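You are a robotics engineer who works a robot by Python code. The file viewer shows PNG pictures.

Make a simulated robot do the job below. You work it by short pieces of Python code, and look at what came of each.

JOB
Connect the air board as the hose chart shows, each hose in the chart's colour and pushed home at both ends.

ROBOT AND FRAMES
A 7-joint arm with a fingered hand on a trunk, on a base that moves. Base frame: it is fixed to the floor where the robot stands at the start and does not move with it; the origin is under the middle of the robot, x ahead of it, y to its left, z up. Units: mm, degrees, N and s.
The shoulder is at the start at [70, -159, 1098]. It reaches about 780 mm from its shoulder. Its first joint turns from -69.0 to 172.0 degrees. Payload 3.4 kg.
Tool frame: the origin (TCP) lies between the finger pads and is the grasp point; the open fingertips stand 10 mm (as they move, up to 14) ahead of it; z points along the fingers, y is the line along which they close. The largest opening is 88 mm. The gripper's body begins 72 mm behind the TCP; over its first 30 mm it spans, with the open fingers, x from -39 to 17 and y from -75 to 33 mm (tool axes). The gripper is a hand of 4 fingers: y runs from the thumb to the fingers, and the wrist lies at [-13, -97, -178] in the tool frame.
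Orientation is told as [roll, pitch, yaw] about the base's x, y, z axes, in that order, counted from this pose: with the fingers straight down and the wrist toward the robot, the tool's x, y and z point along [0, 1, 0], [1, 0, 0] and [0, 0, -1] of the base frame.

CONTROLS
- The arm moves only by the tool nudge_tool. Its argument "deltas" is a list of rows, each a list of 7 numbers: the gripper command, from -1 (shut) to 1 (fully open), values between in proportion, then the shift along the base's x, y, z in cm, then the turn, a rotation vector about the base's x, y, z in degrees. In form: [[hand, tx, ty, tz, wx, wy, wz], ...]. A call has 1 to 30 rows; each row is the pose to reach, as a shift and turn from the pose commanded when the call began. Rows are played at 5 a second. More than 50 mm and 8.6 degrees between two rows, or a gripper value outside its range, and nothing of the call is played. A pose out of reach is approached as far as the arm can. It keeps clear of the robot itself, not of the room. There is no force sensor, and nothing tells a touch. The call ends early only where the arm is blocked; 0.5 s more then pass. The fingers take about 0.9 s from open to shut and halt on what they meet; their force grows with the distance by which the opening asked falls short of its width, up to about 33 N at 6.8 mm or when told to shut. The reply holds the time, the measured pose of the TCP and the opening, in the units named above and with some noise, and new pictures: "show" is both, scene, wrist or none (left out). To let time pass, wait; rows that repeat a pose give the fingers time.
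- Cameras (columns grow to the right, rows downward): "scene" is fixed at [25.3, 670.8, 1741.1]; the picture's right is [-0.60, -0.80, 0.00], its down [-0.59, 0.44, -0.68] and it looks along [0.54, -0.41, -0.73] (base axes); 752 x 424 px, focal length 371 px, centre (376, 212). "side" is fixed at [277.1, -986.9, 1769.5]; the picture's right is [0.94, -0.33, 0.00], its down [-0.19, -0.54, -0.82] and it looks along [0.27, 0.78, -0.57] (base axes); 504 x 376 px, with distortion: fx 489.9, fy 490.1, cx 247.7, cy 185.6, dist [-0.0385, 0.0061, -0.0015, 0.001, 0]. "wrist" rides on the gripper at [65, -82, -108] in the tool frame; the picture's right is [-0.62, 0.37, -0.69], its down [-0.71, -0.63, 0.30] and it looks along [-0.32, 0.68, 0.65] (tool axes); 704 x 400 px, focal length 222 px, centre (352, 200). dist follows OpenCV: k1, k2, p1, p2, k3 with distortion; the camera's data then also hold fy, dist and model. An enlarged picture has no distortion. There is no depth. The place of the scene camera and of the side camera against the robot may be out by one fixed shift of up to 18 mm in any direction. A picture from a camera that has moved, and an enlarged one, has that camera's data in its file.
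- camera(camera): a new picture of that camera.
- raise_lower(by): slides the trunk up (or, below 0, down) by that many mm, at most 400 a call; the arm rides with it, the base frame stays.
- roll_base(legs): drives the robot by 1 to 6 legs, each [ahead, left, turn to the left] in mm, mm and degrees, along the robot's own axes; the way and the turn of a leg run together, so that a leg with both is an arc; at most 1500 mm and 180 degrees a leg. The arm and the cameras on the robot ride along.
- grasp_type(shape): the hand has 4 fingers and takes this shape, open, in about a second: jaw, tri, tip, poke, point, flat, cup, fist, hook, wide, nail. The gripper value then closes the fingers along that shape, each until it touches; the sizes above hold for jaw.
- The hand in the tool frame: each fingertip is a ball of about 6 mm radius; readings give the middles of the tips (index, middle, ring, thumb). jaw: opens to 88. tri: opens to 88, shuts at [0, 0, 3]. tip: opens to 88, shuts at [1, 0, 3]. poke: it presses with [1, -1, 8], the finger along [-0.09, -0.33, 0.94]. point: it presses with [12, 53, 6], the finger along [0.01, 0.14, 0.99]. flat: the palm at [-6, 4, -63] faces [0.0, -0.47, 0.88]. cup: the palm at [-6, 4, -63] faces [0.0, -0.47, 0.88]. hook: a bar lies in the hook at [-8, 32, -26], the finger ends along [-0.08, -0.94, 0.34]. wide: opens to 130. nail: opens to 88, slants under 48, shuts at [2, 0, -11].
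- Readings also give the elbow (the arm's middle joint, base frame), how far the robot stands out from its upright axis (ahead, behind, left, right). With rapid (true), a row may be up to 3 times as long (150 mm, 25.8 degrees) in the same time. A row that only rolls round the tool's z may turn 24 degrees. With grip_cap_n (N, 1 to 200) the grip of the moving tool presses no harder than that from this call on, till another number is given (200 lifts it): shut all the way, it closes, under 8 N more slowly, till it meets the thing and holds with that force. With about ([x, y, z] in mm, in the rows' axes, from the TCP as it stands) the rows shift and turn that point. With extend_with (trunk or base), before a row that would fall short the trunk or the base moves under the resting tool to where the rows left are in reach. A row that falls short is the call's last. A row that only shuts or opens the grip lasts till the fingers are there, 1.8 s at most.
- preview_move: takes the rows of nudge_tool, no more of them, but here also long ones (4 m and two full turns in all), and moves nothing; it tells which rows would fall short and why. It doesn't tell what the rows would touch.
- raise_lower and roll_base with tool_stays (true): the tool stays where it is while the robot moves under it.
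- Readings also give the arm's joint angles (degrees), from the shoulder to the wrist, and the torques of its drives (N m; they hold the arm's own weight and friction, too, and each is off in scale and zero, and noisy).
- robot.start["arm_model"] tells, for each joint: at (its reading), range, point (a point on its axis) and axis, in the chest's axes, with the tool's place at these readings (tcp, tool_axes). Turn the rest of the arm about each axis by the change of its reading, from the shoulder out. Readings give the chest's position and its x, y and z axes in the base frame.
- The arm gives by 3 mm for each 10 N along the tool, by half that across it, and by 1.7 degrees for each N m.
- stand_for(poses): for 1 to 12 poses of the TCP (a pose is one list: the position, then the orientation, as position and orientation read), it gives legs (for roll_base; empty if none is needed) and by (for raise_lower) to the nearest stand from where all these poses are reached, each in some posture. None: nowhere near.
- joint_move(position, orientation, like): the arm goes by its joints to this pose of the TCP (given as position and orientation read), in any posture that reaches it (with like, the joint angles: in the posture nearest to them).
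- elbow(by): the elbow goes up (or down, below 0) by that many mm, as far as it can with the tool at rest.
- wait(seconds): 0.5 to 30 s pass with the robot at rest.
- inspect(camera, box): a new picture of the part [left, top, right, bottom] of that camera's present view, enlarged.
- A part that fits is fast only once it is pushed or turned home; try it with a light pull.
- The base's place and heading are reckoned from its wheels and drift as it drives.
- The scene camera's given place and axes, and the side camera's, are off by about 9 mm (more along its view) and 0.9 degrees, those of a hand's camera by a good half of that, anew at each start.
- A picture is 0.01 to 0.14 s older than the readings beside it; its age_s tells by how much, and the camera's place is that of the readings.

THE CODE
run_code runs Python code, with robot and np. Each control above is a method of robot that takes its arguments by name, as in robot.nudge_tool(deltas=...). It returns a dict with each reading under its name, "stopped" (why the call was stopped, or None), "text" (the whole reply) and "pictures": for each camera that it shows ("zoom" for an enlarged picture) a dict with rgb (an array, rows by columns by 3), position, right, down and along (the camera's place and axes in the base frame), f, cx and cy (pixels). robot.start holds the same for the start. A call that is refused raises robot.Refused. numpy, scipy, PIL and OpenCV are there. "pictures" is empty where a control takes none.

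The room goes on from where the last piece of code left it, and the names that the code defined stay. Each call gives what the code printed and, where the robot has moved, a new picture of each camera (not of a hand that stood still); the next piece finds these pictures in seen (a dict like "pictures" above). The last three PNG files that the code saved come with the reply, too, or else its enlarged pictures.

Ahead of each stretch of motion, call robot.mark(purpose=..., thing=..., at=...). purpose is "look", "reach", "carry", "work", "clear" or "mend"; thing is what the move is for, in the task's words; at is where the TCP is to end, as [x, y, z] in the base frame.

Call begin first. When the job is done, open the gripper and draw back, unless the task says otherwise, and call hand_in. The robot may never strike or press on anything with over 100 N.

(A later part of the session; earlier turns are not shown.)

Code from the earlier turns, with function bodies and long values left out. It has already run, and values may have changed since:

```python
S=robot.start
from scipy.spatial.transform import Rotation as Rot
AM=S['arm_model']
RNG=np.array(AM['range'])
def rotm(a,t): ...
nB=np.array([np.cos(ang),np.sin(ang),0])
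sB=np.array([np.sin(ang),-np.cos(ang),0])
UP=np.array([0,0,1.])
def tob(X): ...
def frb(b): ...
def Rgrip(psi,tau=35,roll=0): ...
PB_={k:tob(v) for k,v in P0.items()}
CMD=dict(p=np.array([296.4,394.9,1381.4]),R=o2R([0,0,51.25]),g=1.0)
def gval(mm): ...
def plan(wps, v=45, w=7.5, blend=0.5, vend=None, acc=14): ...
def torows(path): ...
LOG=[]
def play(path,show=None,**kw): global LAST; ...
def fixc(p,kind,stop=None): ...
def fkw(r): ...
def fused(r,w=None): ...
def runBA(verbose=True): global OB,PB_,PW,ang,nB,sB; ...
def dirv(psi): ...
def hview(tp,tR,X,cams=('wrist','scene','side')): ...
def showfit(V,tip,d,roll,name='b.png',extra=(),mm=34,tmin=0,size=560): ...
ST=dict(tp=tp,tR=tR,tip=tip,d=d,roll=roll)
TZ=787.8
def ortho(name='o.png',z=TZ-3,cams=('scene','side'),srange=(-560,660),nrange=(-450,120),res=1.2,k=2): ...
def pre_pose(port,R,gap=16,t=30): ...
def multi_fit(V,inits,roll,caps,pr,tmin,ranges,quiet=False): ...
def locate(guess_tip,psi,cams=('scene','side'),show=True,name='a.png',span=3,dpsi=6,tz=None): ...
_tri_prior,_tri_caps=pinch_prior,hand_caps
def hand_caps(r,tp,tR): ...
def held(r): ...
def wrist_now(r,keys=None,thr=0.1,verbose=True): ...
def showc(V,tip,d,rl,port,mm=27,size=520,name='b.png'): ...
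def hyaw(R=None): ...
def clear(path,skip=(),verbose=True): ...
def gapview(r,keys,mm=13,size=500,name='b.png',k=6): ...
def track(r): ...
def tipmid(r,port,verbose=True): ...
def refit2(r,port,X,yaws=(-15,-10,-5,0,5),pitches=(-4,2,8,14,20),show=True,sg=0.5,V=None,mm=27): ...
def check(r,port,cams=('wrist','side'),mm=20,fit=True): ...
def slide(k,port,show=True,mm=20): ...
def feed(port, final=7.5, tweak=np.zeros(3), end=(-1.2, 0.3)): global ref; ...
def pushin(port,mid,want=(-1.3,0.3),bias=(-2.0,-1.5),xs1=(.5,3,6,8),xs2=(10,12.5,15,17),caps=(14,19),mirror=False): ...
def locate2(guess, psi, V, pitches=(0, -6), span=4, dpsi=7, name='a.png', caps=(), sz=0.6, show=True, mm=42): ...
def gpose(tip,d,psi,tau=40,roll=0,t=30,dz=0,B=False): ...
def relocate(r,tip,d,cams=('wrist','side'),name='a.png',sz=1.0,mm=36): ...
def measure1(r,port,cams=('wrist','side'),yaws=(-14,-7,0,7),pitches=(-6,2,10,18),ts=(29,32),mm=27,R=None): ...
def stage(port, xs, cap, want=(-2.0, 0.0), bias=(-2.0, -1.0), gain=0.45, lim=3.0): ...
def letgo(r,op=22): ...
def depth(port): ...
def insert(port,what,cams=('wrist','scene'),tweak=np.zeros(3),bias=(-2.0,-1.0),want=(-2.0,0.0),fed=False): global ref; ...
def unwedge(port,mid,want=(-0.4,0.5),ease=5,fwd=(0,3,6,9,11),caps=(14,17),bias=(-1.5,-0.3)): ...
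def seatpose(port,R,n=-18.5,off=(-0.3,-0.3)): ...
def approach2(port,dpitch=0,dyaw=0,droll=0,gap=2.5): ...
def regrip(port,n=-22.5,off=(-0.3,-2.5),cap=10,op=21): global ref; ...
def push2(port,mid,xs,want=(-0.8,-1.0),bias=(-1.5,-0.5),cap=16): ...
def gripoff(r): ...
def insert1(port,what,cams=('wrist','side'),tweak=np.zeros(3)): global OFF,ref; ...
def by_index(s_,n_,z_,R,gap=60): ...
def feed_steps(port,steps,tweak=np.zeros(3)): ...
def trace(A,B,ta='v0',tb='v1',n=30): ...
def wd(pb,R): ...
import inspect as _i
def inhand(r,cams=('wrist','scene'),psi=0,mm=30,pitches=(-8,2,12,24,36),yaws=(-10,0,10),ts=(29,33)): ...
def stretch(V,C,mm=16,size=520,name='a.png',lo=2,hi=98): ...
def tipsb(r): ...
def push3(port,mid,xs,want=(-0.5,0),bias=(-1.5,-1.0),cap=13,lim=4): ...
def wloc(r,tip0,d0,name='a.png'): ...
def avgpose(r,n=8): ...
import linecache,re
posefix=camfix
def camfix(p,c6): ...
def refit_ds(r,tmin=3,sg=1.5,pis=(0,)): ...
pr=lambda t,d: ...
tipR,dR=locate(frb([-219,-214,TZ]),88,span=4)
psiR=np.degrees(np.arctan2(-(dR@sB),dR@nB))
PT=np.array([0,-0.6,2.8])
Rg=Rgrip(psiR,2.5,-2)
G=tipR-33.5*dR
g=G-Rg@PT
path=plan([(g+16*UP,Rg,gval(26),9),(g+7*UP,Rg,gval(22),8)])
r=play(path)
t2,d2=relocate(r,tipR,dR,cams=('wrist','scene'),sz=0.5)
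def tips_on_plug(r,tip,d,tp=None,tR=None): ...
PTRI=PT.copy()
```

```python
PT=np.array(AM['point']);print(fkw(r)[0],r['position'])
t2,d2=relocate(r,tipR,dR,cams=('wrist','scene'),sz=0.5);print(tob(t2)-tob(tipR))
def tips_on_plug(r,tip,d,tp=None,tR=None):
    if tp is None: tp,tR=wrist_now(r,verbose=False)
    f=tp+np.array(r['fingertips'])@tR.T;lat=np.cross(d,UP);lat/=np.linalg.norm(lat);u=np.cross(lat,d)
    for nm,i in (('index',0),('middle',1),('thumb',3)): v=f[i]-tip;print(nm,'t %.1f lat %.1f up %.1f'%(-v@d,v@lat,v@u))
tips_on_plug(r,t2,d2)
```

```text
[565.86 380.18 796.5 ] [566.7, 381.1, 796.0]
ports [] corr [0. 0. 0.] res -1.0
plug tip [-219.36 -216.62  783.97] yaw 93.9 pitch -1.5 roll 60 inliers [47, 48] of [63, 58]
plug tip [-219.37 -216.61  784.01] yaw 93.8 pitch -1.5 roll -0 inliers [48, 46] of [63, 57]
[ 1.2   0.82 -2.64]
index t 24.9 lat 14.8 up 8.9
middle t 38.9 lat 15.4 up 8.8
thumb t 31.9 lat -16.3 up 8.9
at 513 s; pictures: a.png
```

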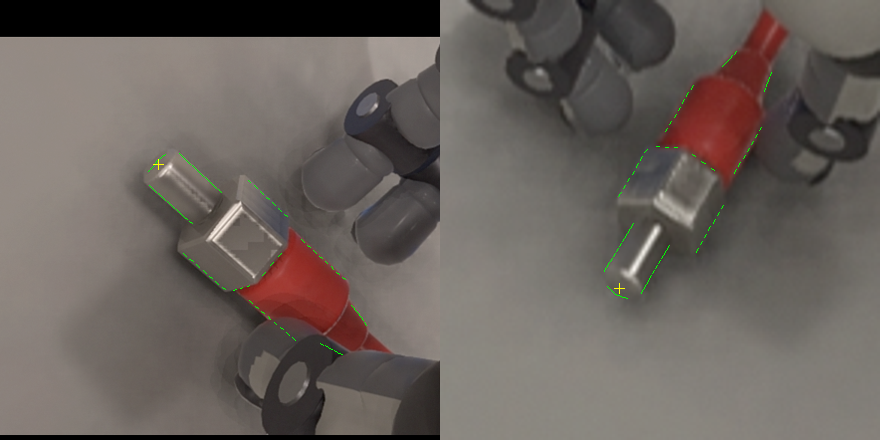

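```python
tq=tipR.copy();tq[2]=787.6
t2,d2=wloc(r,tq,dirv(psiR));tips_on_plug(r,t2,d2)
```

```text
plug tip [-221.01 -219.24  787.94] yaw 94.8 pitch 0.5 roll -1 inliers [63] of [63]
plug tip [-221.01 -219.22  787.91] yaw 94.8 pitch 0.5 roll -2 inliers [63] of [63]
wrist - fixed cams [-0.45 -1.81  0.34] tool est - cmd [-1.01 -0.18 -0.04]
index t 26.8 lat 16.9 up 5.8
middle t 40.8 lat 17.2 up 6.2
thumb t 33.2 lat -14.4 up 6.0
at 513 s; pictures: a.png
```

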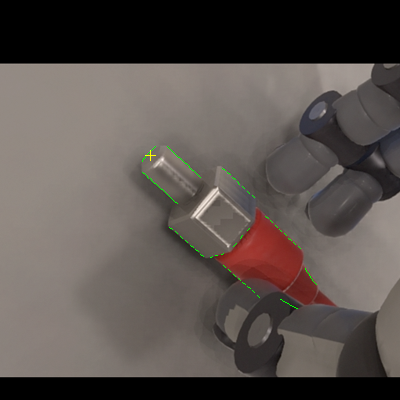

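```python
c=CMD['p']-1.2*nB-0.2*sB
r=play([(c-4*UP,CMD['R'],gval(22)),(c-7.6*UP,CMD['R'],gval(22))]);tipsb(r)
r=play([(CMD['p'],CMD['R'],-1.0)]*3,grip_cap_n=9);print(r['fingertips']);tipsb(r)
t3,d3=wloc(r,t2,d2);tips_on_plug(r,t3,d3)
```

```text
t 514.2 tcp [-187.74 -217.17  790.7 ] err [-0.47 -1.46  1.88] [-0.1   0.17 -0.29] gap 20.9 q [111 -10  24 101  58  45 -28] elbow [ -36. -318. 1232.] chest z 1158.3
index [-195.88 -201.    788.33] thumb [-186.08 -234.79  787.02]
t 515.9 tcp [-187.69 -217.3   790.8 ] err [-0.43 -1.6   1.98] [-0.15  0.26 -0.09] gap 5.5 q [111 -10  24 101  58  45 -28] elbow [ -36. -317. 1230.] chest z 1158.3
[[7.4, 7.7, 4.2], [-8.1, 9.1, 2.8], [-21.2, -5.6, -50.9], [-0.7, -12.4, 2.8]]
index [-195.8  -210.05  787.16] thumb [-186.24 -229.54  787.61]
plug tip [-218.96 -219.07  784.55] yaw 90.1 pitch -7.0 roll 2 inliers [35] of [49]
plug tip [-222.18 -219.76  787.72] yaw 96.8 pitch -0.0 roll 21 inliers [35] of [46]
wrist - fixed cams [ 2.05  0.18 -3.39] tool est - cmd [-0.49 -0.96  1.25]
index t 23.2 lat 9.6 up -1.0
middle t 38.6 lat 12.0 up -2.1
thumb t 32.7 lat -9.9 up -1.7
at 516 s; pictures: scene, wrist, side, a.png
```

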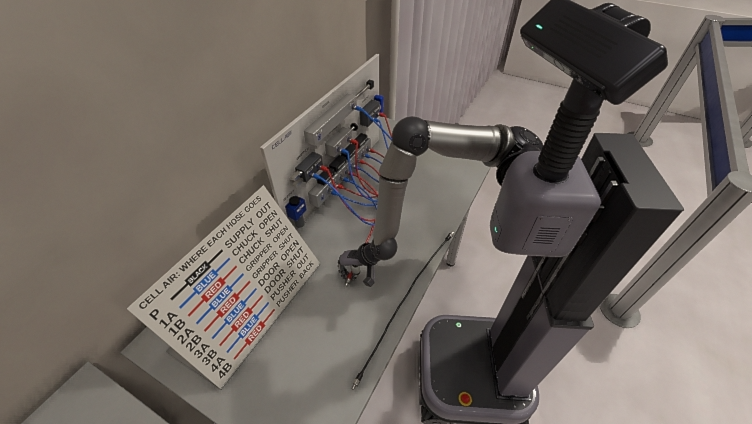

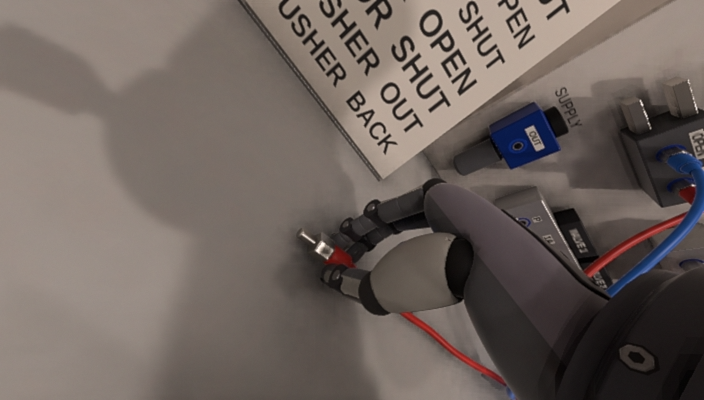

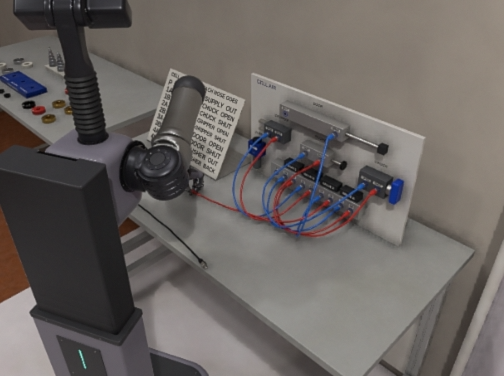

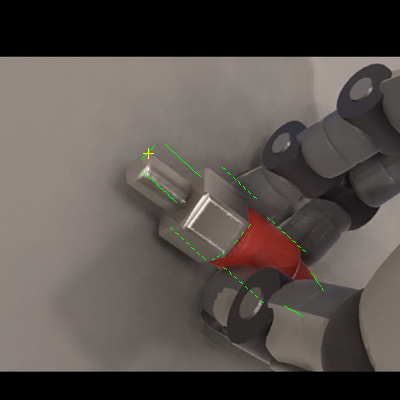

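```python
tp,tR=wrist_now(r,verbose=False);C=tp+tR@PTRI+10*dirv(psiR);V=hview(tp,tR,C,('wrist','scene'));caps=hand_caps(r,tp,tR)
pr=lambda t,d:np.array([((t-26*d)[2]-787.6)/0.3,d[2]/0.03]);m=tp+tR@PTRI;m[2]=787.6
ini=[(m+t*dirv(psiR+y)+a*nB,dirv(psiR+y)) for t in(31,34) for y in(-4,2,8,14) for a in(-2,0)]
o=multi_fit(V[:1],ini,15,caps,pr,0,(2.4,1.4,.7),quiet=True)
t3,d3,rl=multi_fit(V[:1],[(o[0]+x*o[1],o[1]) for x in(-1,0,1)],None,caps,pr,0,(1.0,.6,.45));tips_on_plug(r,t3,d3,tp,tR)
stretch(V,C,mm=30,size=700,lo=0.5,hi=99.7,name='b.png');showfit(V[:1],t3,d3,rl,'a.png',size=500,mm=30)
```

```text
plug tip [-220.57 -226.04  788.76] yaw 103.1 pitch 2.5 roll -0 inliers [56] of [58]
plug tip [-220.57 -226.02  788.72] yaw 103.0 pitch 2.4 roll 0 inliers [56] of [58]
index t 27.9 lat 10.6 up -1.1
middle t 43.4 lat 9.5 up 0.3
thumb t 32.8 lat -10.5 up -0.5
at 516 s; pictures: b.png, a.png
```

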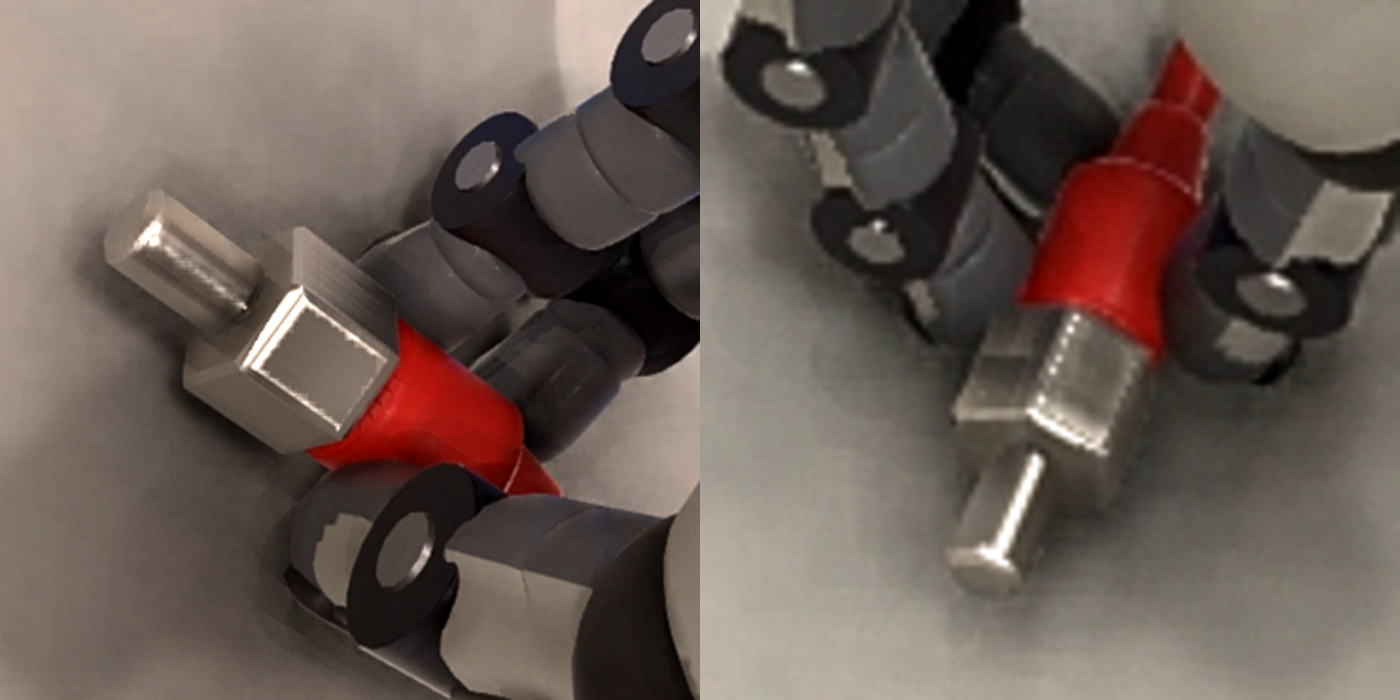

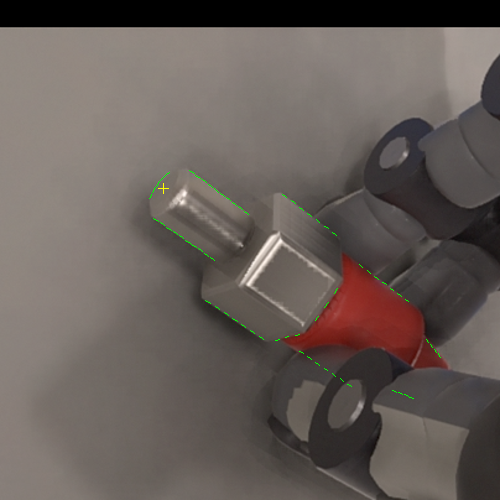

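```python
def inhand3(r,cams=('wrist',),name='a.png',mm=30,tmin=0,tp=None,tR=None,dp=(-6,0,6),dy=(-4,0,4),show=True):
    if tp is None: tp,tR=wrist_now(r,verbose=False)
    t0=tp+tR@H3['tip'];d0=tR@H3['d'];m=tp+tR@PTRI;V=hview(tp,tR,t0-16*d0,cams);caps=hand_caps(r,tp,tR);c0=t0-33*d0
    pr=lambda t,d:np.r_[(t-33*d-c0)/1.0,(d-d0)/0.2]
    ini=[(c0+33*x+k*x,x) for x in [rotm(tR[:,2],np.radians(a))@rotm(tR[:,1],np.radians(b))@d0 for a in dy for b in dp] for k in(0,)]
    o=multi_fit(V[:1],ini,15,caps,pr,tmin,(2.0,1.2,.7),quiet=True)
    tip,d,rl=multi_fit(V,[(o[0]+x*o[1],o[1]) for x in(-1,0,1)],None,caps,pr,tmin,(1.0,.6,.45));tips_on_plug(r,tip,d,tp,tR)
    H3.update(tip=tR.T@(tip-tp),d=tR.T@d);ST.update(tp=tp,tR=tR,tip=tip,d=d,roll=rl,V=V);print('in tool: tip',H3['tip'],'d',np.round(H3['d'],3))
    if show: showfit(V,tip,d,rl,name,size=450,mm=mm,tmin=tmin)
H3=dict(tip=tR.T@(t3-tp),d=tR.T@d3);print(H3)
robot.mark(purpose='carry',thing='red hose to DOOR SHUT',at=[float(x) for x in pre_pose('DS',Rgrip(-9,3,10),18,33)])
c=CMD['p'].copy();r=play(plan([(c+14*UP+1*sB,CMD['R'],-1,10),(c+40*UP+14*sB,CMD['R'],-1,15)]),grip_cap_n=11);print(r['fingertips'])
inhand3(r,cams=('wrist','scene'))
```

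```text
{'tip': array([33.32, -7.1 ,  2.51]), 'd': array([ 0.99, -0.16, -0.01])}
t 517.7 tcp [-173.39 -215.4   828.5 ] err [-0.13  0.3  -0.32] [-0.29  0.3  -0.29] gap 5.6 q [119  -7  25 108  59  44 -28] elbow [ -19. -325. 1269.] chest z 1158.3
[[8.1, 8.6, 3.3], [-5.8, 8.9, 3.9], [-20.5, -3.0, -55.2], [-0.7, -12.4, 2.8]]
plug tip [-205.74 -224.6   826.28] yaw 103.7 pitch 2.9 roll -1 inliers [50, 40] of [56, 44]
plug tip [-205.77 -224.6   826.28] yaw 103.6 pitch 2.8 roll -0 inliers [51, 38] of [58, 45]
index t 26.7 lat 10.5 up 1.2
middle t 40.4 lat 8.5 up 0.7
thumb t 31.8 lat -11.7 up 0.9
in tool: tip [32.61 -6.32  3.75] d [ 0.99 -0.17 -0.01]
at 518 s; pictures: scene, wrist, side, a.png
```

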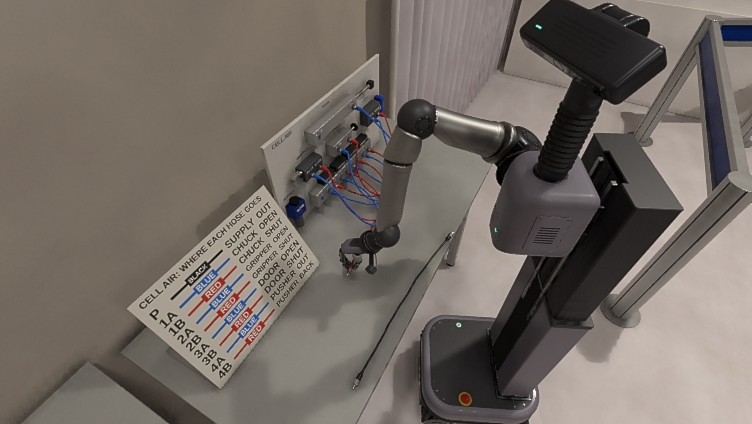

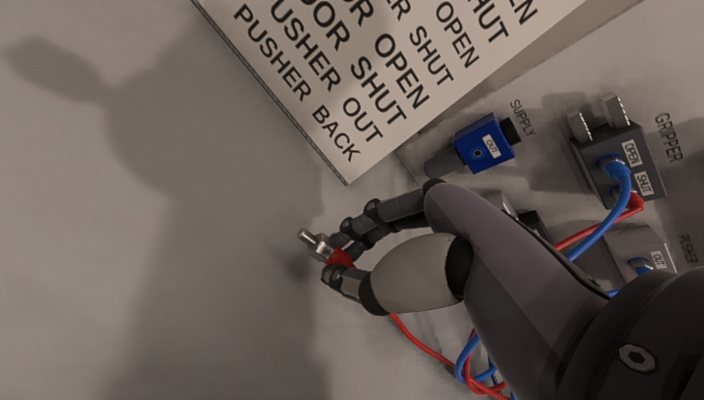

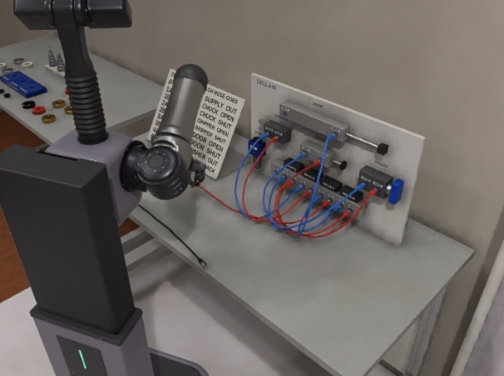

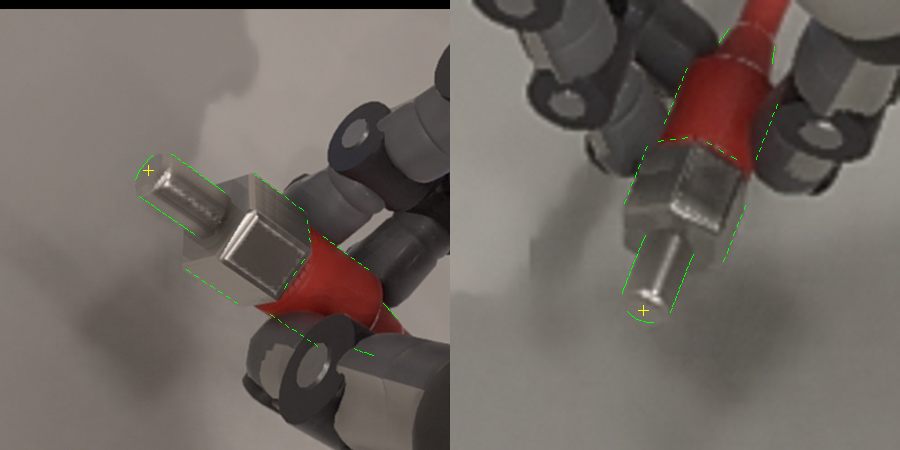

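```python
def align_R(R,dtool,dworld):
    a=R@dtool;v=np.cross(a,dworld);return Rot.from_rotvec(v/np.linalg.norm(v)*np.arcsin(np.linalg.norm(v))).as_matrix()@R
camp={c:fixc(S['pictures'][c],c) for c in ('scene','side')}
def margin(cam,X,caps):
    u=cam['position']-X;u/=np.linalg.norm(u);return min(np.linalg.norm((C-X)-u*max(0,(C-X)@u))-rad for C,rad in caps)
for roll in (-12,-6,0,8,15,22,30):
    R_=align_R(Rgrip(-9.5,2,roll),H3['d'],rotm(sB,np.radians(1.5))@nB);p_=PW['DS']-3*nB-R_@H3['tip'];caps=hand_caps(r,p_,R_)
    rr=robot.preview_move(deltas=torows([(frb([-60,-200,930]),Rgrip(50,3,0),-1),(p_-60*nB,R_,-1),(p_+17*nB,R_,-1)]))
    print(roll,{c:[round(margin(camp[c],PW['DS']-k*nB,caps),1) for k in(0,3,10)] for c in camp},round(clear([(p_+17*nB,R_,-1)],verbose=False),1),rr['text'].split('\n')[0][:90])
```

```text
-12 {'scene': [np.float64(-8.8), np.float64(-6.4), np.float64(-3.7)], 'side': [np.float64(-0.7), np.float64(-2.6), np.float64(-5.5)]} 11.6 every row is in reach
-6 {'scene': [np.float64(-4.6), np.float64(-6.3), np.float64(-6.6)], 'side': [np.float64(-2.5), np.float64(-4.3), np.float64(-7.8)]} 11.7 every row is in reach
0 {'scene': [np.float64(-0.8), np.float64(-2.7), np.float64(-6.8)], 'side': [np.float64(-4.7), np.float64(-6.1), np.float64(-6.9)]} 10.7 every row is in reach
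8 {'scene': [np.float64(3.0), np.float64(1.1), np.float64(-3.6)], 'side': [np.float64(-7.5), np.float64(-7.2), np.float64(-9.2)]} 9.3 every row is in reach
15 {'scene': [np.float64(5.7), np.float64(3.6), np.float64(-1.4)], 'side': [np.float64(-6.5), np.float64(-8.6), np.float64(-8.4)]} 8.6 every row is in reach
22 {'scene': [np.float64(7.9), np.float64(5.6), np.float64(0.9)], 'side': [np.float64(-9.0), np.float64(-8.9), np.float64(-5.2)]} 8.5 every row is in reach
30 {'scene': [np.float64(10.2), np.float64(8.2), np.float64(4.1)], 'side': [np.float64(-4.1), np.float64(-3.0), np.float64(-5.4)]} 8.3 every row is in reach
at 518 s; pictures: scene, wrist, side
```

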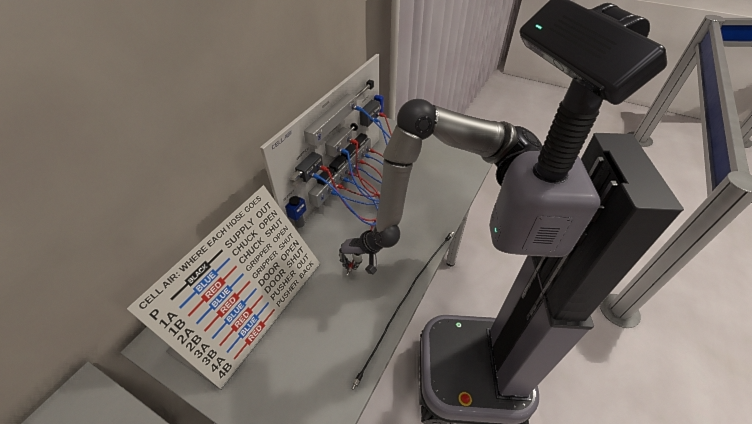

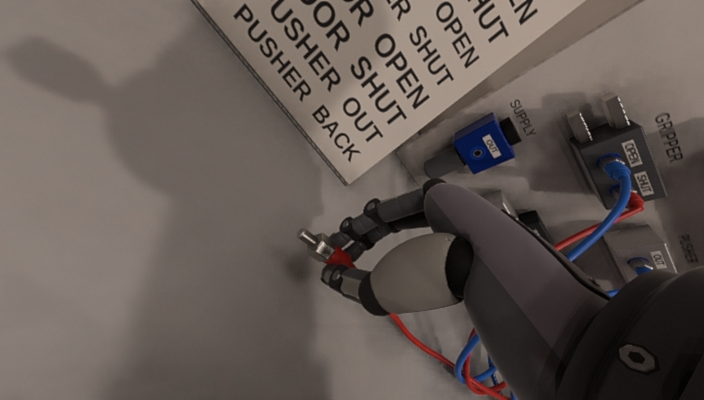

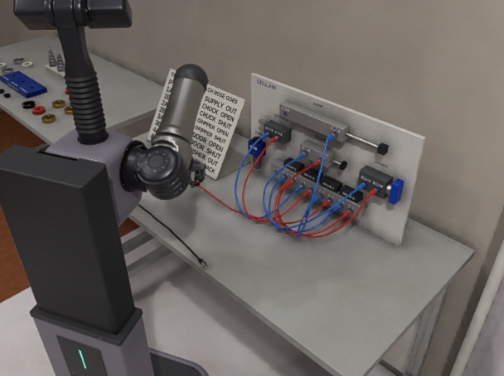

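```python
Rp=align_R(Rgrip(-9.5,2,25),H3['d'],nB);pp=PW['DS']-13*nB-Rp@H3['tip']
w=[(frb([-85,-222,930]),Rgrip(56,3,4),-1),(frb([10,-172,1040]),Rgrip(12,2,17),-1),(pp-48*nB,Rp,-1),(pp,Rp,-1,16)]
path=plan(w,v=26,w=6.5);print([round(wd(tob(p),R)) for p,R,_ in path]);m=clear(path);rr=robot.preview_move(deltas=torows(path));print(len(path),rr['text'].split('\n')[0])
if m>12 and 'every row is in reach' in rr['text']:
    r=play(path,grip_cap_n=11);print(r['fingertips'])
    w0=robot.camera(camera='wrist')['pictures']['wrist'];tp,tR=fused(r,w0);tp=posefix(tp,tR)
    inhand3(r,cams=('wrist','scene'),tp=tp,tR=tR,dp=(-8,0,8),dy=(-6,0,6),show=False);print(tob(ST['tip'])-PB_['DS']);showc(ST['V'],ST['tip'],ST['d'],ST['roll'],'DS',mm=27,size=650)
```

```text
[379, 371, 362, 354, 347, 342, 340, 339, 340, 343, 348, 355, 363, 376, 395, 419, 446, 469, 488, 503, 515, 520]
clear [('door', (np.float64(34.9), 'ix', 21)), ('board', (np.float64(61.2), 'th2', 21)), ('table', (np.float64(73.3), 'kn2', 0)), ('grip', (np.float64(95.1), 'ix', 21))]
22 every row is in reach
t 523.7 tcp [  28.3   -47.26 1084.4 ] err [-1.04 -1.1  -0.17] [ 0.05  0.01 -0.22] gap 0.2 q [133  27  25  61 136  92 -50] elbow [ 149. -299. 1315.] chest z 1159.3
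[[8.3, 2.2, 4.1], [-6.6, 0.8, 3.6], [-20.4, -6.2, -50.3], [1.7, -2.1, 1.9]]
Traceback (most recent call last):
  File "code303", line 6, in <module>
    w0=robot.camera(camera='wrist')['pictures']['wrist'];tp,tR=fused(r,w0);tp=posefix(tp,tR)
                                                                              ~~~~~~~^^^^^^^
  File "code283", line 6, in camfix
    t_,d_,rl_=multi_fit(V,[(t0+a*sB+b*nB,nB) for a in(-1,1) for b in(-1,1)],None,(),pr,14,(1.6,1.0,.6),quiet=True)
              ~~~~~~~~~^^^^^^^^^^^^^^^^^^^^^^^^^^^^^^^^^^^^^^^^^^^^^^^^^^^^^^^^^^^^^^^^^^^^^^^^^^^^^^^^^^^^^^^^^^^
  File "code84", line 39, in multi_fit
    return R_[0][1]
           ~~^^^
IndexError: list index out of range
at 524 s; pictures: scene, wrist, side, 2366_zoom.png
```

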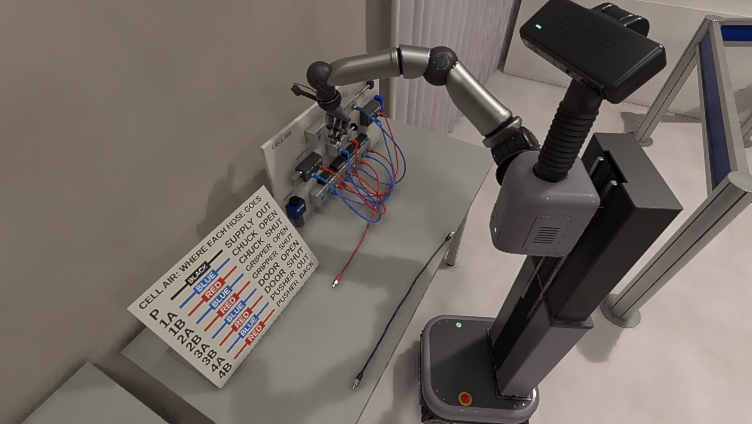

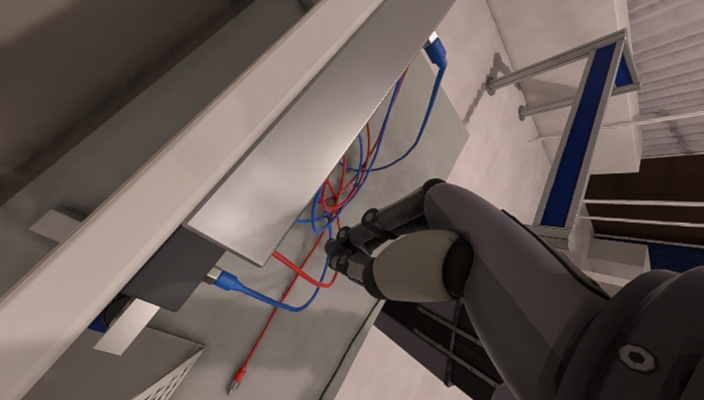

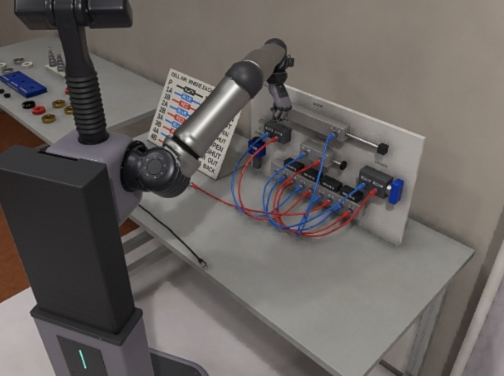

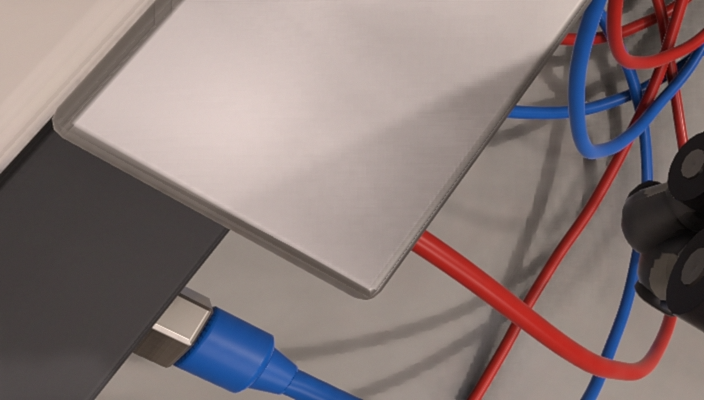

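```python
ortho(srange=(-400,360),nrange=(-330,120),res=0.8)
```

```text
at 527 s; pictures: o.png
```

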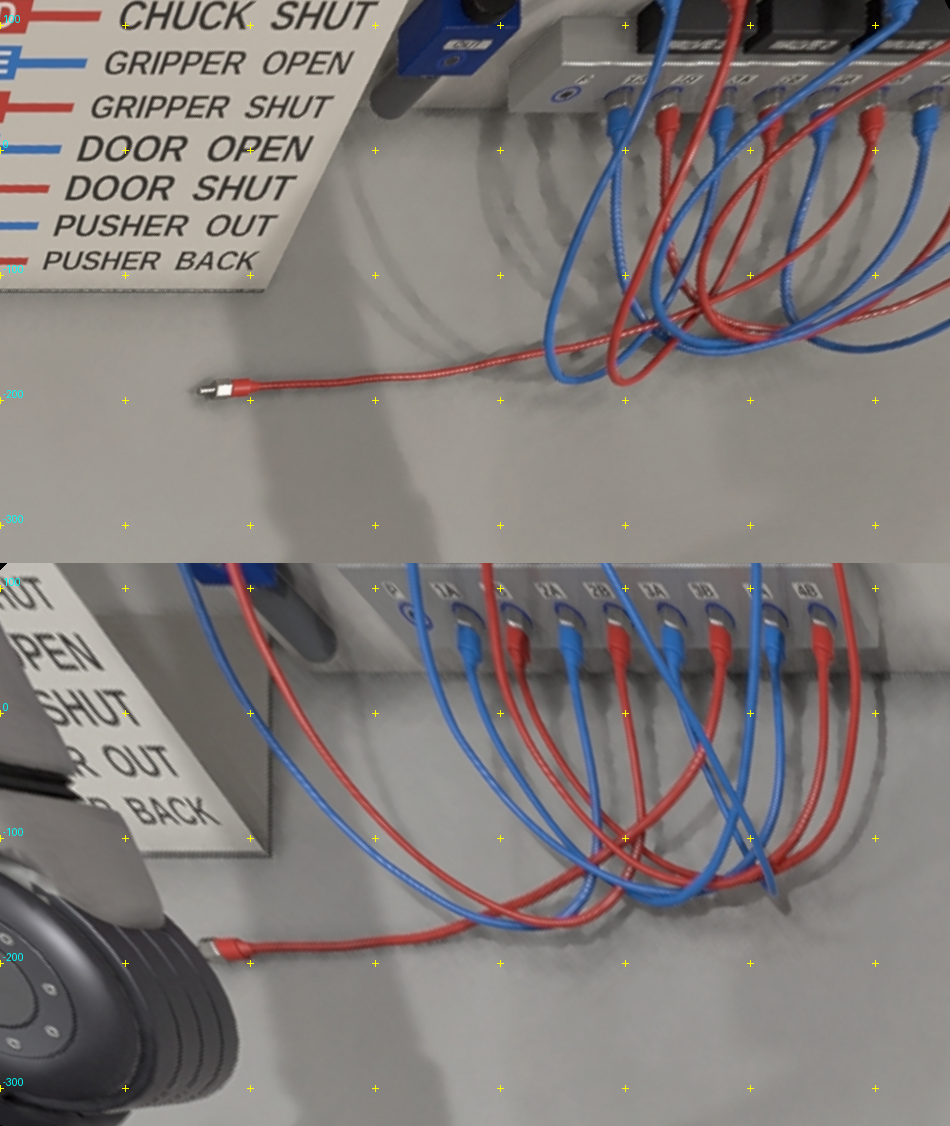

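```python
print(RNG.T)
tipR,dR=locate(frb([-243,-191,TZ]),92,span=4);psiR=np.degrees(np.arctan2(-(dR@sB),dR@nB));print(psiR)
g,Rg=gpose(tipR,dR,psiR,35,-2.5,33,-1.7)
for roll in (60,75,90):
  for tau in (35,):
    Rp=Rgrip(0,tau,roll);pp=pre_pose('DS',Rp,16,33)
    wp=[(frb([-20,-130,1060]),Rgrip(15,20,10),0),(frb([-170,-190,880]),Rgrip(75,35,0),0),(g,Rg,0),(g+30*UP,Rg,0),(frb([-110,-215,885]),Rgrip(55,35,roll*.55),0),(frb([0,-175,1020]),Rgrip(15,35,roll),0),(pp-45*nB,Rp,0),(pp+34*nB,Rp,0)]
    rr=robot.preview_move(deltas=torows(wp));print(roll,tau,rr['text'].split('\n')[0][:300]);clear([(pp+30*nB,Rp,0)])
```

```text
[[ -66.  -23. -147.    2. -164. -115. -172.]
 [ 170.  147.  147.  144.  164.  115.  172.]]
plug tip [-243.23 -193.28  787.25] yaw 94.1 pitch -0.0 roll 1 inliers [60, 51] of [65, 56]
plug tip [-243.12 -193.25  787.19] yaw 94.2 pitch 0.1 roll -0 inliers [58, 50] of [64, 56]
94.11293337279157
60 35 every row is in reach
clear [('door', (np.float64(25.8), 'ix', 0)), ('board', (np.float64(61.8), 'ix', 0)), ('grip', (np.float64(69.2), 'kn2', 0)), ('push', (np.float64(73.9), 'ix', 0))]
75 35 every row is in reach
clear [('door', (np.float64(25.8), 'ix', 0)), ('grip', (np.float64(60.6), 'ix', 0)), ('board', (np.float64(61.8), 'ix', 0)), ('push', (np.float64(66.3), 'ix', 0))]
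90 35 every row is in reach
clear [('door', (np.float64(26.2), 'ix', 0)), ('grip', (np.float64(51.6), 'ix', 0)), ('board', (np.float64(58.4), 'cam', 0)), ('push', (np.float64(61.6), 'ix', 0))]
at 531 s; pictures: scene, wrist, side, a.png
```

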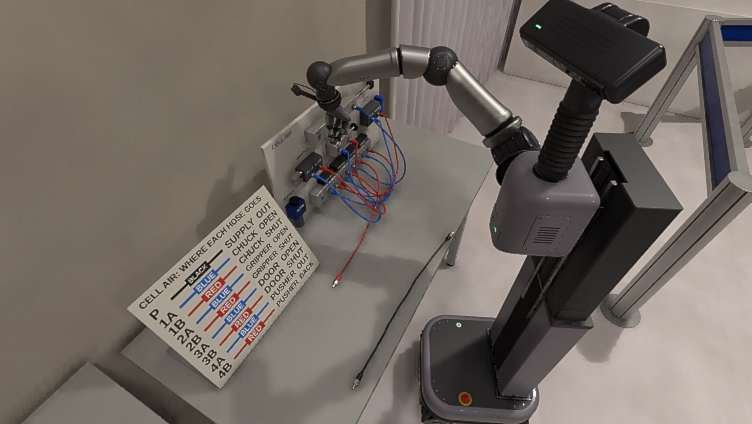

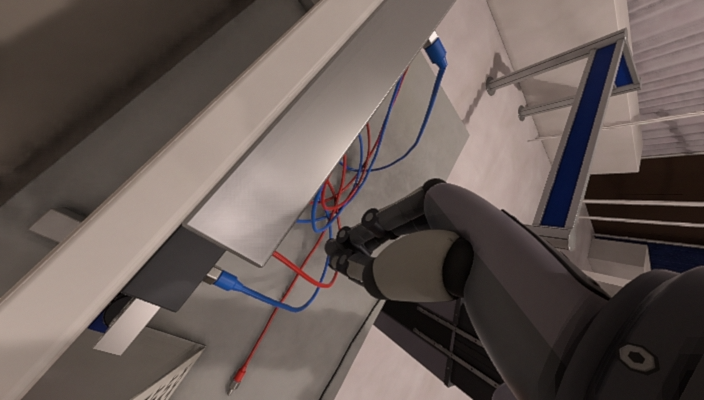

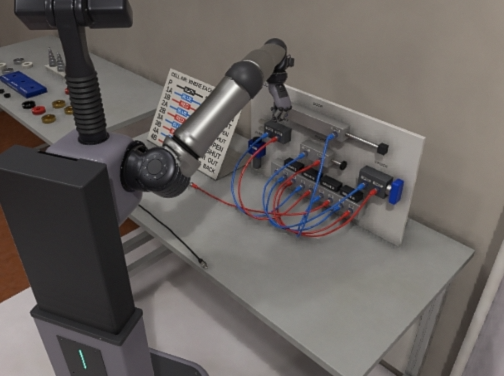

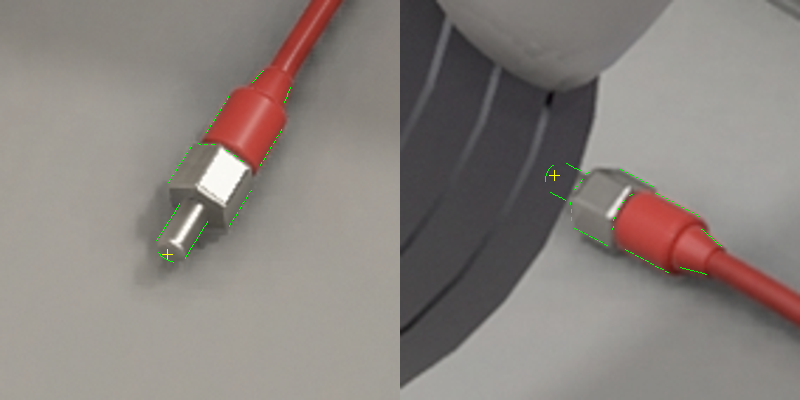

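```python
g,Rg=gpose(tipR,dR,psiR,34,-2.5,33,-2.0)
robot.mark(purpose='mend',thing='red plug dropped on the table',at=[float(x) for x in g])
r=robot.grasp_type(shape='tip');LAST=r;CMD['g']=1.0
op=gval(24)
st=[(frb([-5,-125,1075]),Rgrip(8,14,14),gval(50),40),(frb([-130,-195,930]),Rgrip(62,30,2),op,45),(g+42*UP+8*sB,Rg,op,40)]
path=plan(st+[(g+12*UP,Rg,op,20),(g-0.5*UP,Rg,op,10)]);m=clear(path);print(min(round(wd(tob(p),R)) for p,R,_ in path));rr=robot.preview_move(deltas=torows(path));print(len(path),rr['text'].split('\n')[0])
if m>5 and 'every row is in reach' in rr['text']:
    r=play(path);tipsb(r);tq=tipR.copy();tq[2]=788;t2,d2=wloc(r,tq,dirv(psiR));tips_on_plug(r,t2,d2)
```

```text
clear [('table', (np.float64(8.7), 'kn5', 19)), ('door', (np.float64(42.5), 'ix', 0)), ('chart', (np.float64(57.5), 'kn2', 19)), ('board', (np.float64(67.0), 'cam', 0))]
312
20 every row is in reach
t 536.4 tcp [-206.4  -190.96  791.7 ] err [ 1.47 -1.14  4.95] [0.   0.   0.05] gap 26.0 q [104   3  20 102   4  46  20] elbow [  19. -279. 1197.] chest z 1159.6
index [-209.27 -173.94  790.04] thumb [-206.91 -208.17  789.6 ]
plug tip [-241.66 -192.2   784.84] yaw 88.6 pitch -9.2 roll 57 inliers [68] of [76]
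plug tip [-241.87 -191.89  784.27] yaw 88.9 pitch -8.6 roll -3 inliers [67] of [77]
wrist - fixed cams [ 1.57  1.08 -3.16] tool est - cmd [ 1.16 -1.51  3.45]
index t 31.8 lat 18.7 up -1.4
middle t 67.9 lat 1.0 up 23.3
thumb t 34.9 lat -15.5 up -2.3
at 536 s; pictures: scene, wrist, side, a.png
```

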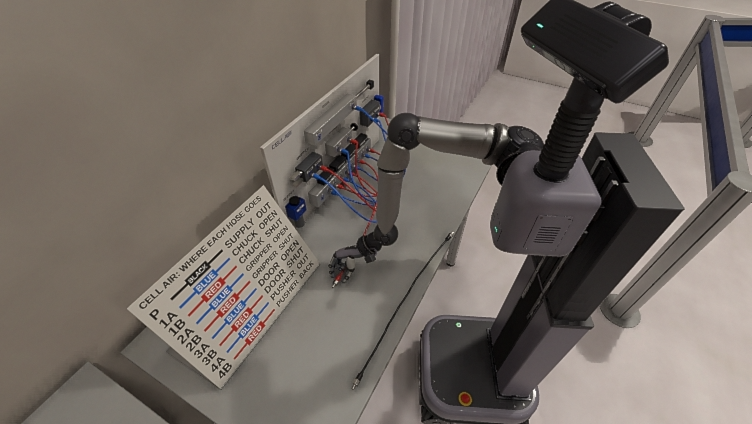

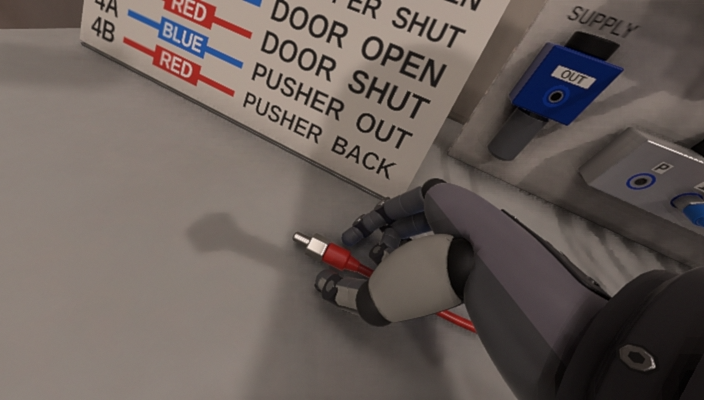

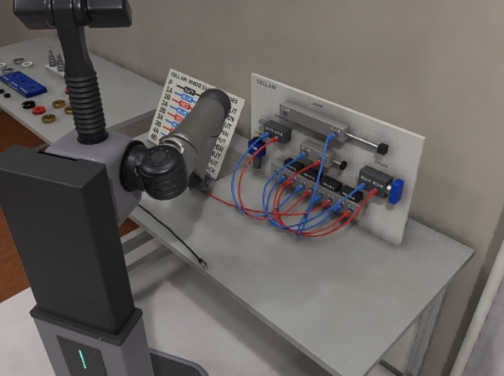

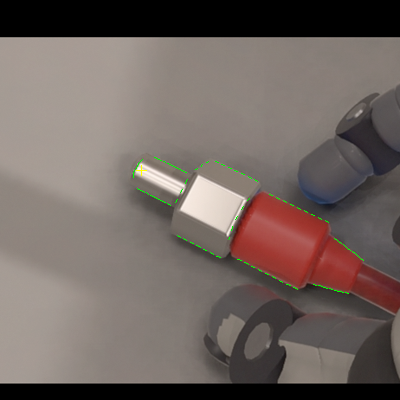

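```python
Rp=Rgrip(0,34,85);pp=pre_pose('DS',Rp,15,33)
r=play([(CMD['p']+0.8*UP,CMD['R'],-1.0)]*3,grip_cap_n=8);print(r['fingertips'],held(r));tipsb(r)
t3,d3=inhand(r,cams=('wrist','scene'),psi=psiR,pitches=(-4,2),yaws=(-8,0,8))
c=CMD['p'].copy()
w=[(c+16*UP+3*sB,CMD['R'],-1,10),(c+42*UP+22*sB-5*nB,Rgrip(88,34,14),-1,20),(frb([-130,-212,870]),Rgrip(68,34,48),-1),(frb([-60,-203,935]),Rgrip(36,34,78),-1),(frb([8,-152,1030]),Rgrip(9,34,85),-1),(pp-45*nB,Rp,-1),(pp,Rp,-1,16)]
path=plan(w,v=30,w=7.3);print([round(wd(tob(p),R)) for p,R,_ in path]);m=clear(path[3:]);rr=robot.preview_move(deltas=torows(path));print(len(path),rr['text'].split('\n')[0])
```

```text
t 538.4 tcp [-208.15 -190.89  790.6 ] err [-0.27 -1.06  3.05] [0.21 0.24 0.06] gap 10.1 q [103   3  20 102   4  46  20] elbow [  17. -280. 1198.] chest z 1161.0
[[1.5, 9.0, 3.6], [-6.6, -3.0, -47.3], [-21.2, -6.2, -52.2], [1.9, -12.2, 2.3]] True
index [-212.06 -182.07  788.85] thumb [-210.12 -203.22  789.26]
ports [('P', 0.54)] corr [-0.03  0.17 -0.29] res 0.1
plug tip [-242.44 -193.71  786.66] yaw 90.8 pitch -4.0 roll 2 inliers [59, 39] of [59, 53]
plug tip [-241.5  -192.9   785.44] yaw 87.8 pitch -8.7 roll 2 inliers [57, 35] of [62, 50]
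axis - tip middle lat,z -1.0 1.1 t 30.9
[405, 400, 393, 387, 383, 379, 375, 372, 369, 366, 362, 357, 352, 345, 339, 331, 323, 315, 307, 300, 296, 300, 311, 325, 340, 355, 367, 372]
clear [('table', (np.float64(38.6), 'kn5', 0)), ('door', (np.float64(54.3), 'ix', 24)), ('chart', (np.float64(72.5), 'ix', 0)), ('grip', (np.float64(73.8), 'ix', 24))]
28 every row is in reach
at 538 s; pictures: scene, wrist, side, a.png
```

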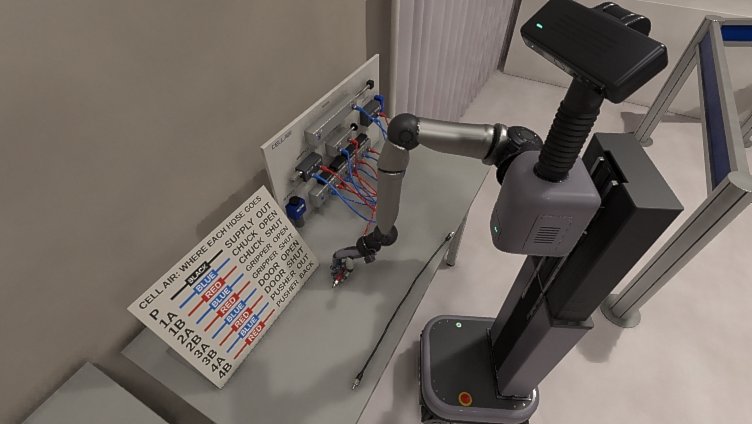

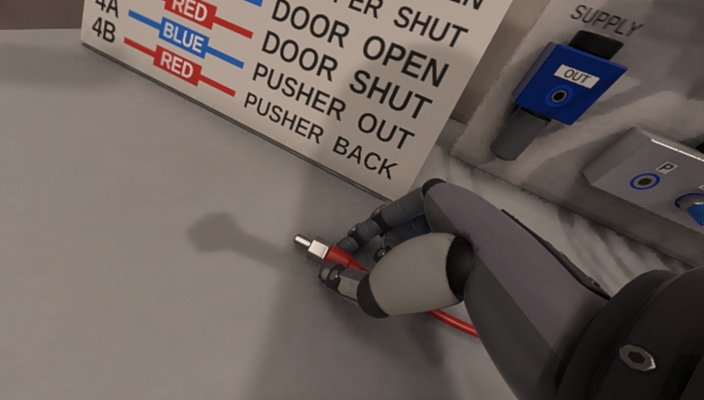

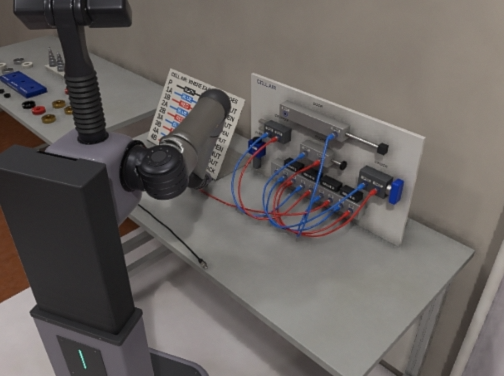

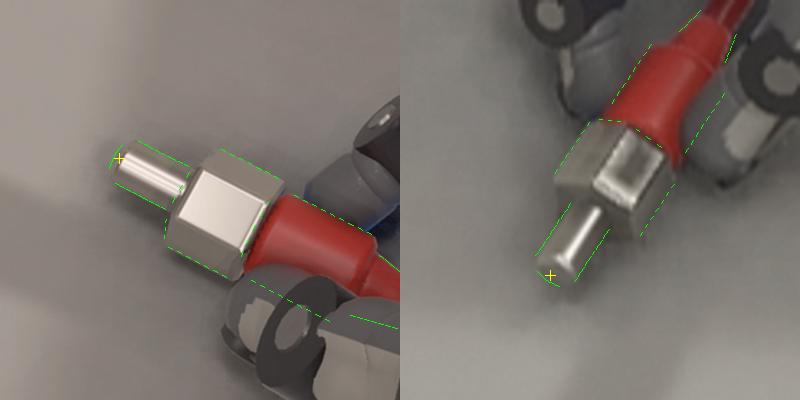

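```python
robot.mark(purpose='carry',thing='red hose to DOOR SHUT',at=[float(x) for x in pp])
tp,tR=wrist_now(r,verbose=False);H3=dict(tip=tR.T@(t3-tp),d=tR.T@dirv(91.5));H3['tip']=np.array([1.2,-1.5,3.0])+31.5*H3['d']
w=[(c+16*UP+3*sB,CMD['R'],-1,12),(c+42*UP+22*sB-5*nB,Rgrip(88,34,16),-1,22),(frb([-130,-212,868]),Rgrip(70,34,52),-1),(frb([-55,-200,935]),Rgrip(38,34,88),-1)]
path=plan(w,v=30,w=7.6);clear(path[3:]);r=play(path,grip_cap_n=8);print(len(path),r['fingertips'],held(r))
def inhand4(r,cams=('wrist','scene'),name='a.png',mm=30,da=(-12,0,12,24),db=(-6,0,6),tmin=0):
    tp,tR=wrist_now(r,verbose=False);f=np.array(r['fingertips']);m=tp+tR@((f[0]+f[3])/2);y=tR[:,1];d0=tR@H3['d']
    V=hview(tp,tR,m+14*d0,cams);caps=hand_caps(r,tp,tR)
    def pr(tip,d):
        c=tip+d*((m-tip)@d)-m;return np.array([(c@y)/1.2,(d@y)/0.25,(c@np.cross(d,y))/2.0])
    e=np.cross(d0,y);ini=[(m+t*x,x) for x in [rotm(e,np.radians(b))@rotm(y,np.radians(a))@d0 for a in da for b in db] for t in (30,33)]
    o=multi_fit(V[:1],ini,15,caps,pr,tmin,(2.4,1.4,.7),quiet=True)
    w_=V[0]['position'];u=(o[0]-w_)/np.linalg.norm(o[0]-w_);c=o[0]-o[1]*((o[0]-m)@o[1]);ini=[]
    for k in np.arange(-4.5,4.6,1.5): t_=o[0]+k*u;ini.append((t_,(t_-c)/np.linalg.norm(t_-c)))
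    tip,d,rl=multi_fit(V,ini,o[2],caps,pr,tmin,(.9,.6,.45));c=tip+d*((m-tip)@d)-m;dt=tR.T@d
    print('delta (toward palm +) %.1f  y %.1f  t %.1f  in-hand tau %.1f yaw %.1f'%(c@np.cross(y,d)*np.sign(np.cross(y,d)@-tR[:,2]),c@y,(tip-m)@d,np.degrees(np.arctan2(dt[2],dt[0])),np.degrees(np.arcsin(dt[1]))))
    H3.update(tip=tR.T@(tip-tp),d=dt);ST.update(tp=tp,tR=tR,tip=tip,d=d,roll=rl,V=V);showfit(V,tip,d,rl,name,size=450,mm=mm,tmin=tmin)
if held(r): inhand4(r)
```

```text
clear [('table', (np.float64(40.0), 'kn5', 0)), ('plugGS', (np.float64(72.3), 'cam', 11)), ('chart', (np.float64(72.4), 'ix', 0)), ('plugGO', (np.float64(79.4), 'cam', 10))]
t 543.2 tcp [ -54.59 -200.3   935.4 ] err [ 0.41 -0.3   0.4 ] [-0.08  0.04  0.26] gap 10.4 q [136  50   1 116  35 -26  42] elbow [ 261. -310. 1273.] chest z 1159.5
18 [[1.5, 9.0, 3.6], [-7.3, -2.7, -46.0], [-20.9, -4.3, -51.5], [-1.4, -11.7, 1.6]] True
plug tip [ -77.33 -175.6   937.94] yaw 40.6 pitch -0.2 roll 33 inliers [54, 30] of [61, 40]
plug tip [ -78.88 -176.29  937.01] yaw 43.6 pitch -1.9 roll 30 inliers [52, 29] of [58, 36]
delta (toward palm +) 0.9  y -1.7  t 31.7  in-hand tau 36.4 yaw 0.0
at 543 s; pictures: scene, wrist, side, a.png
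```

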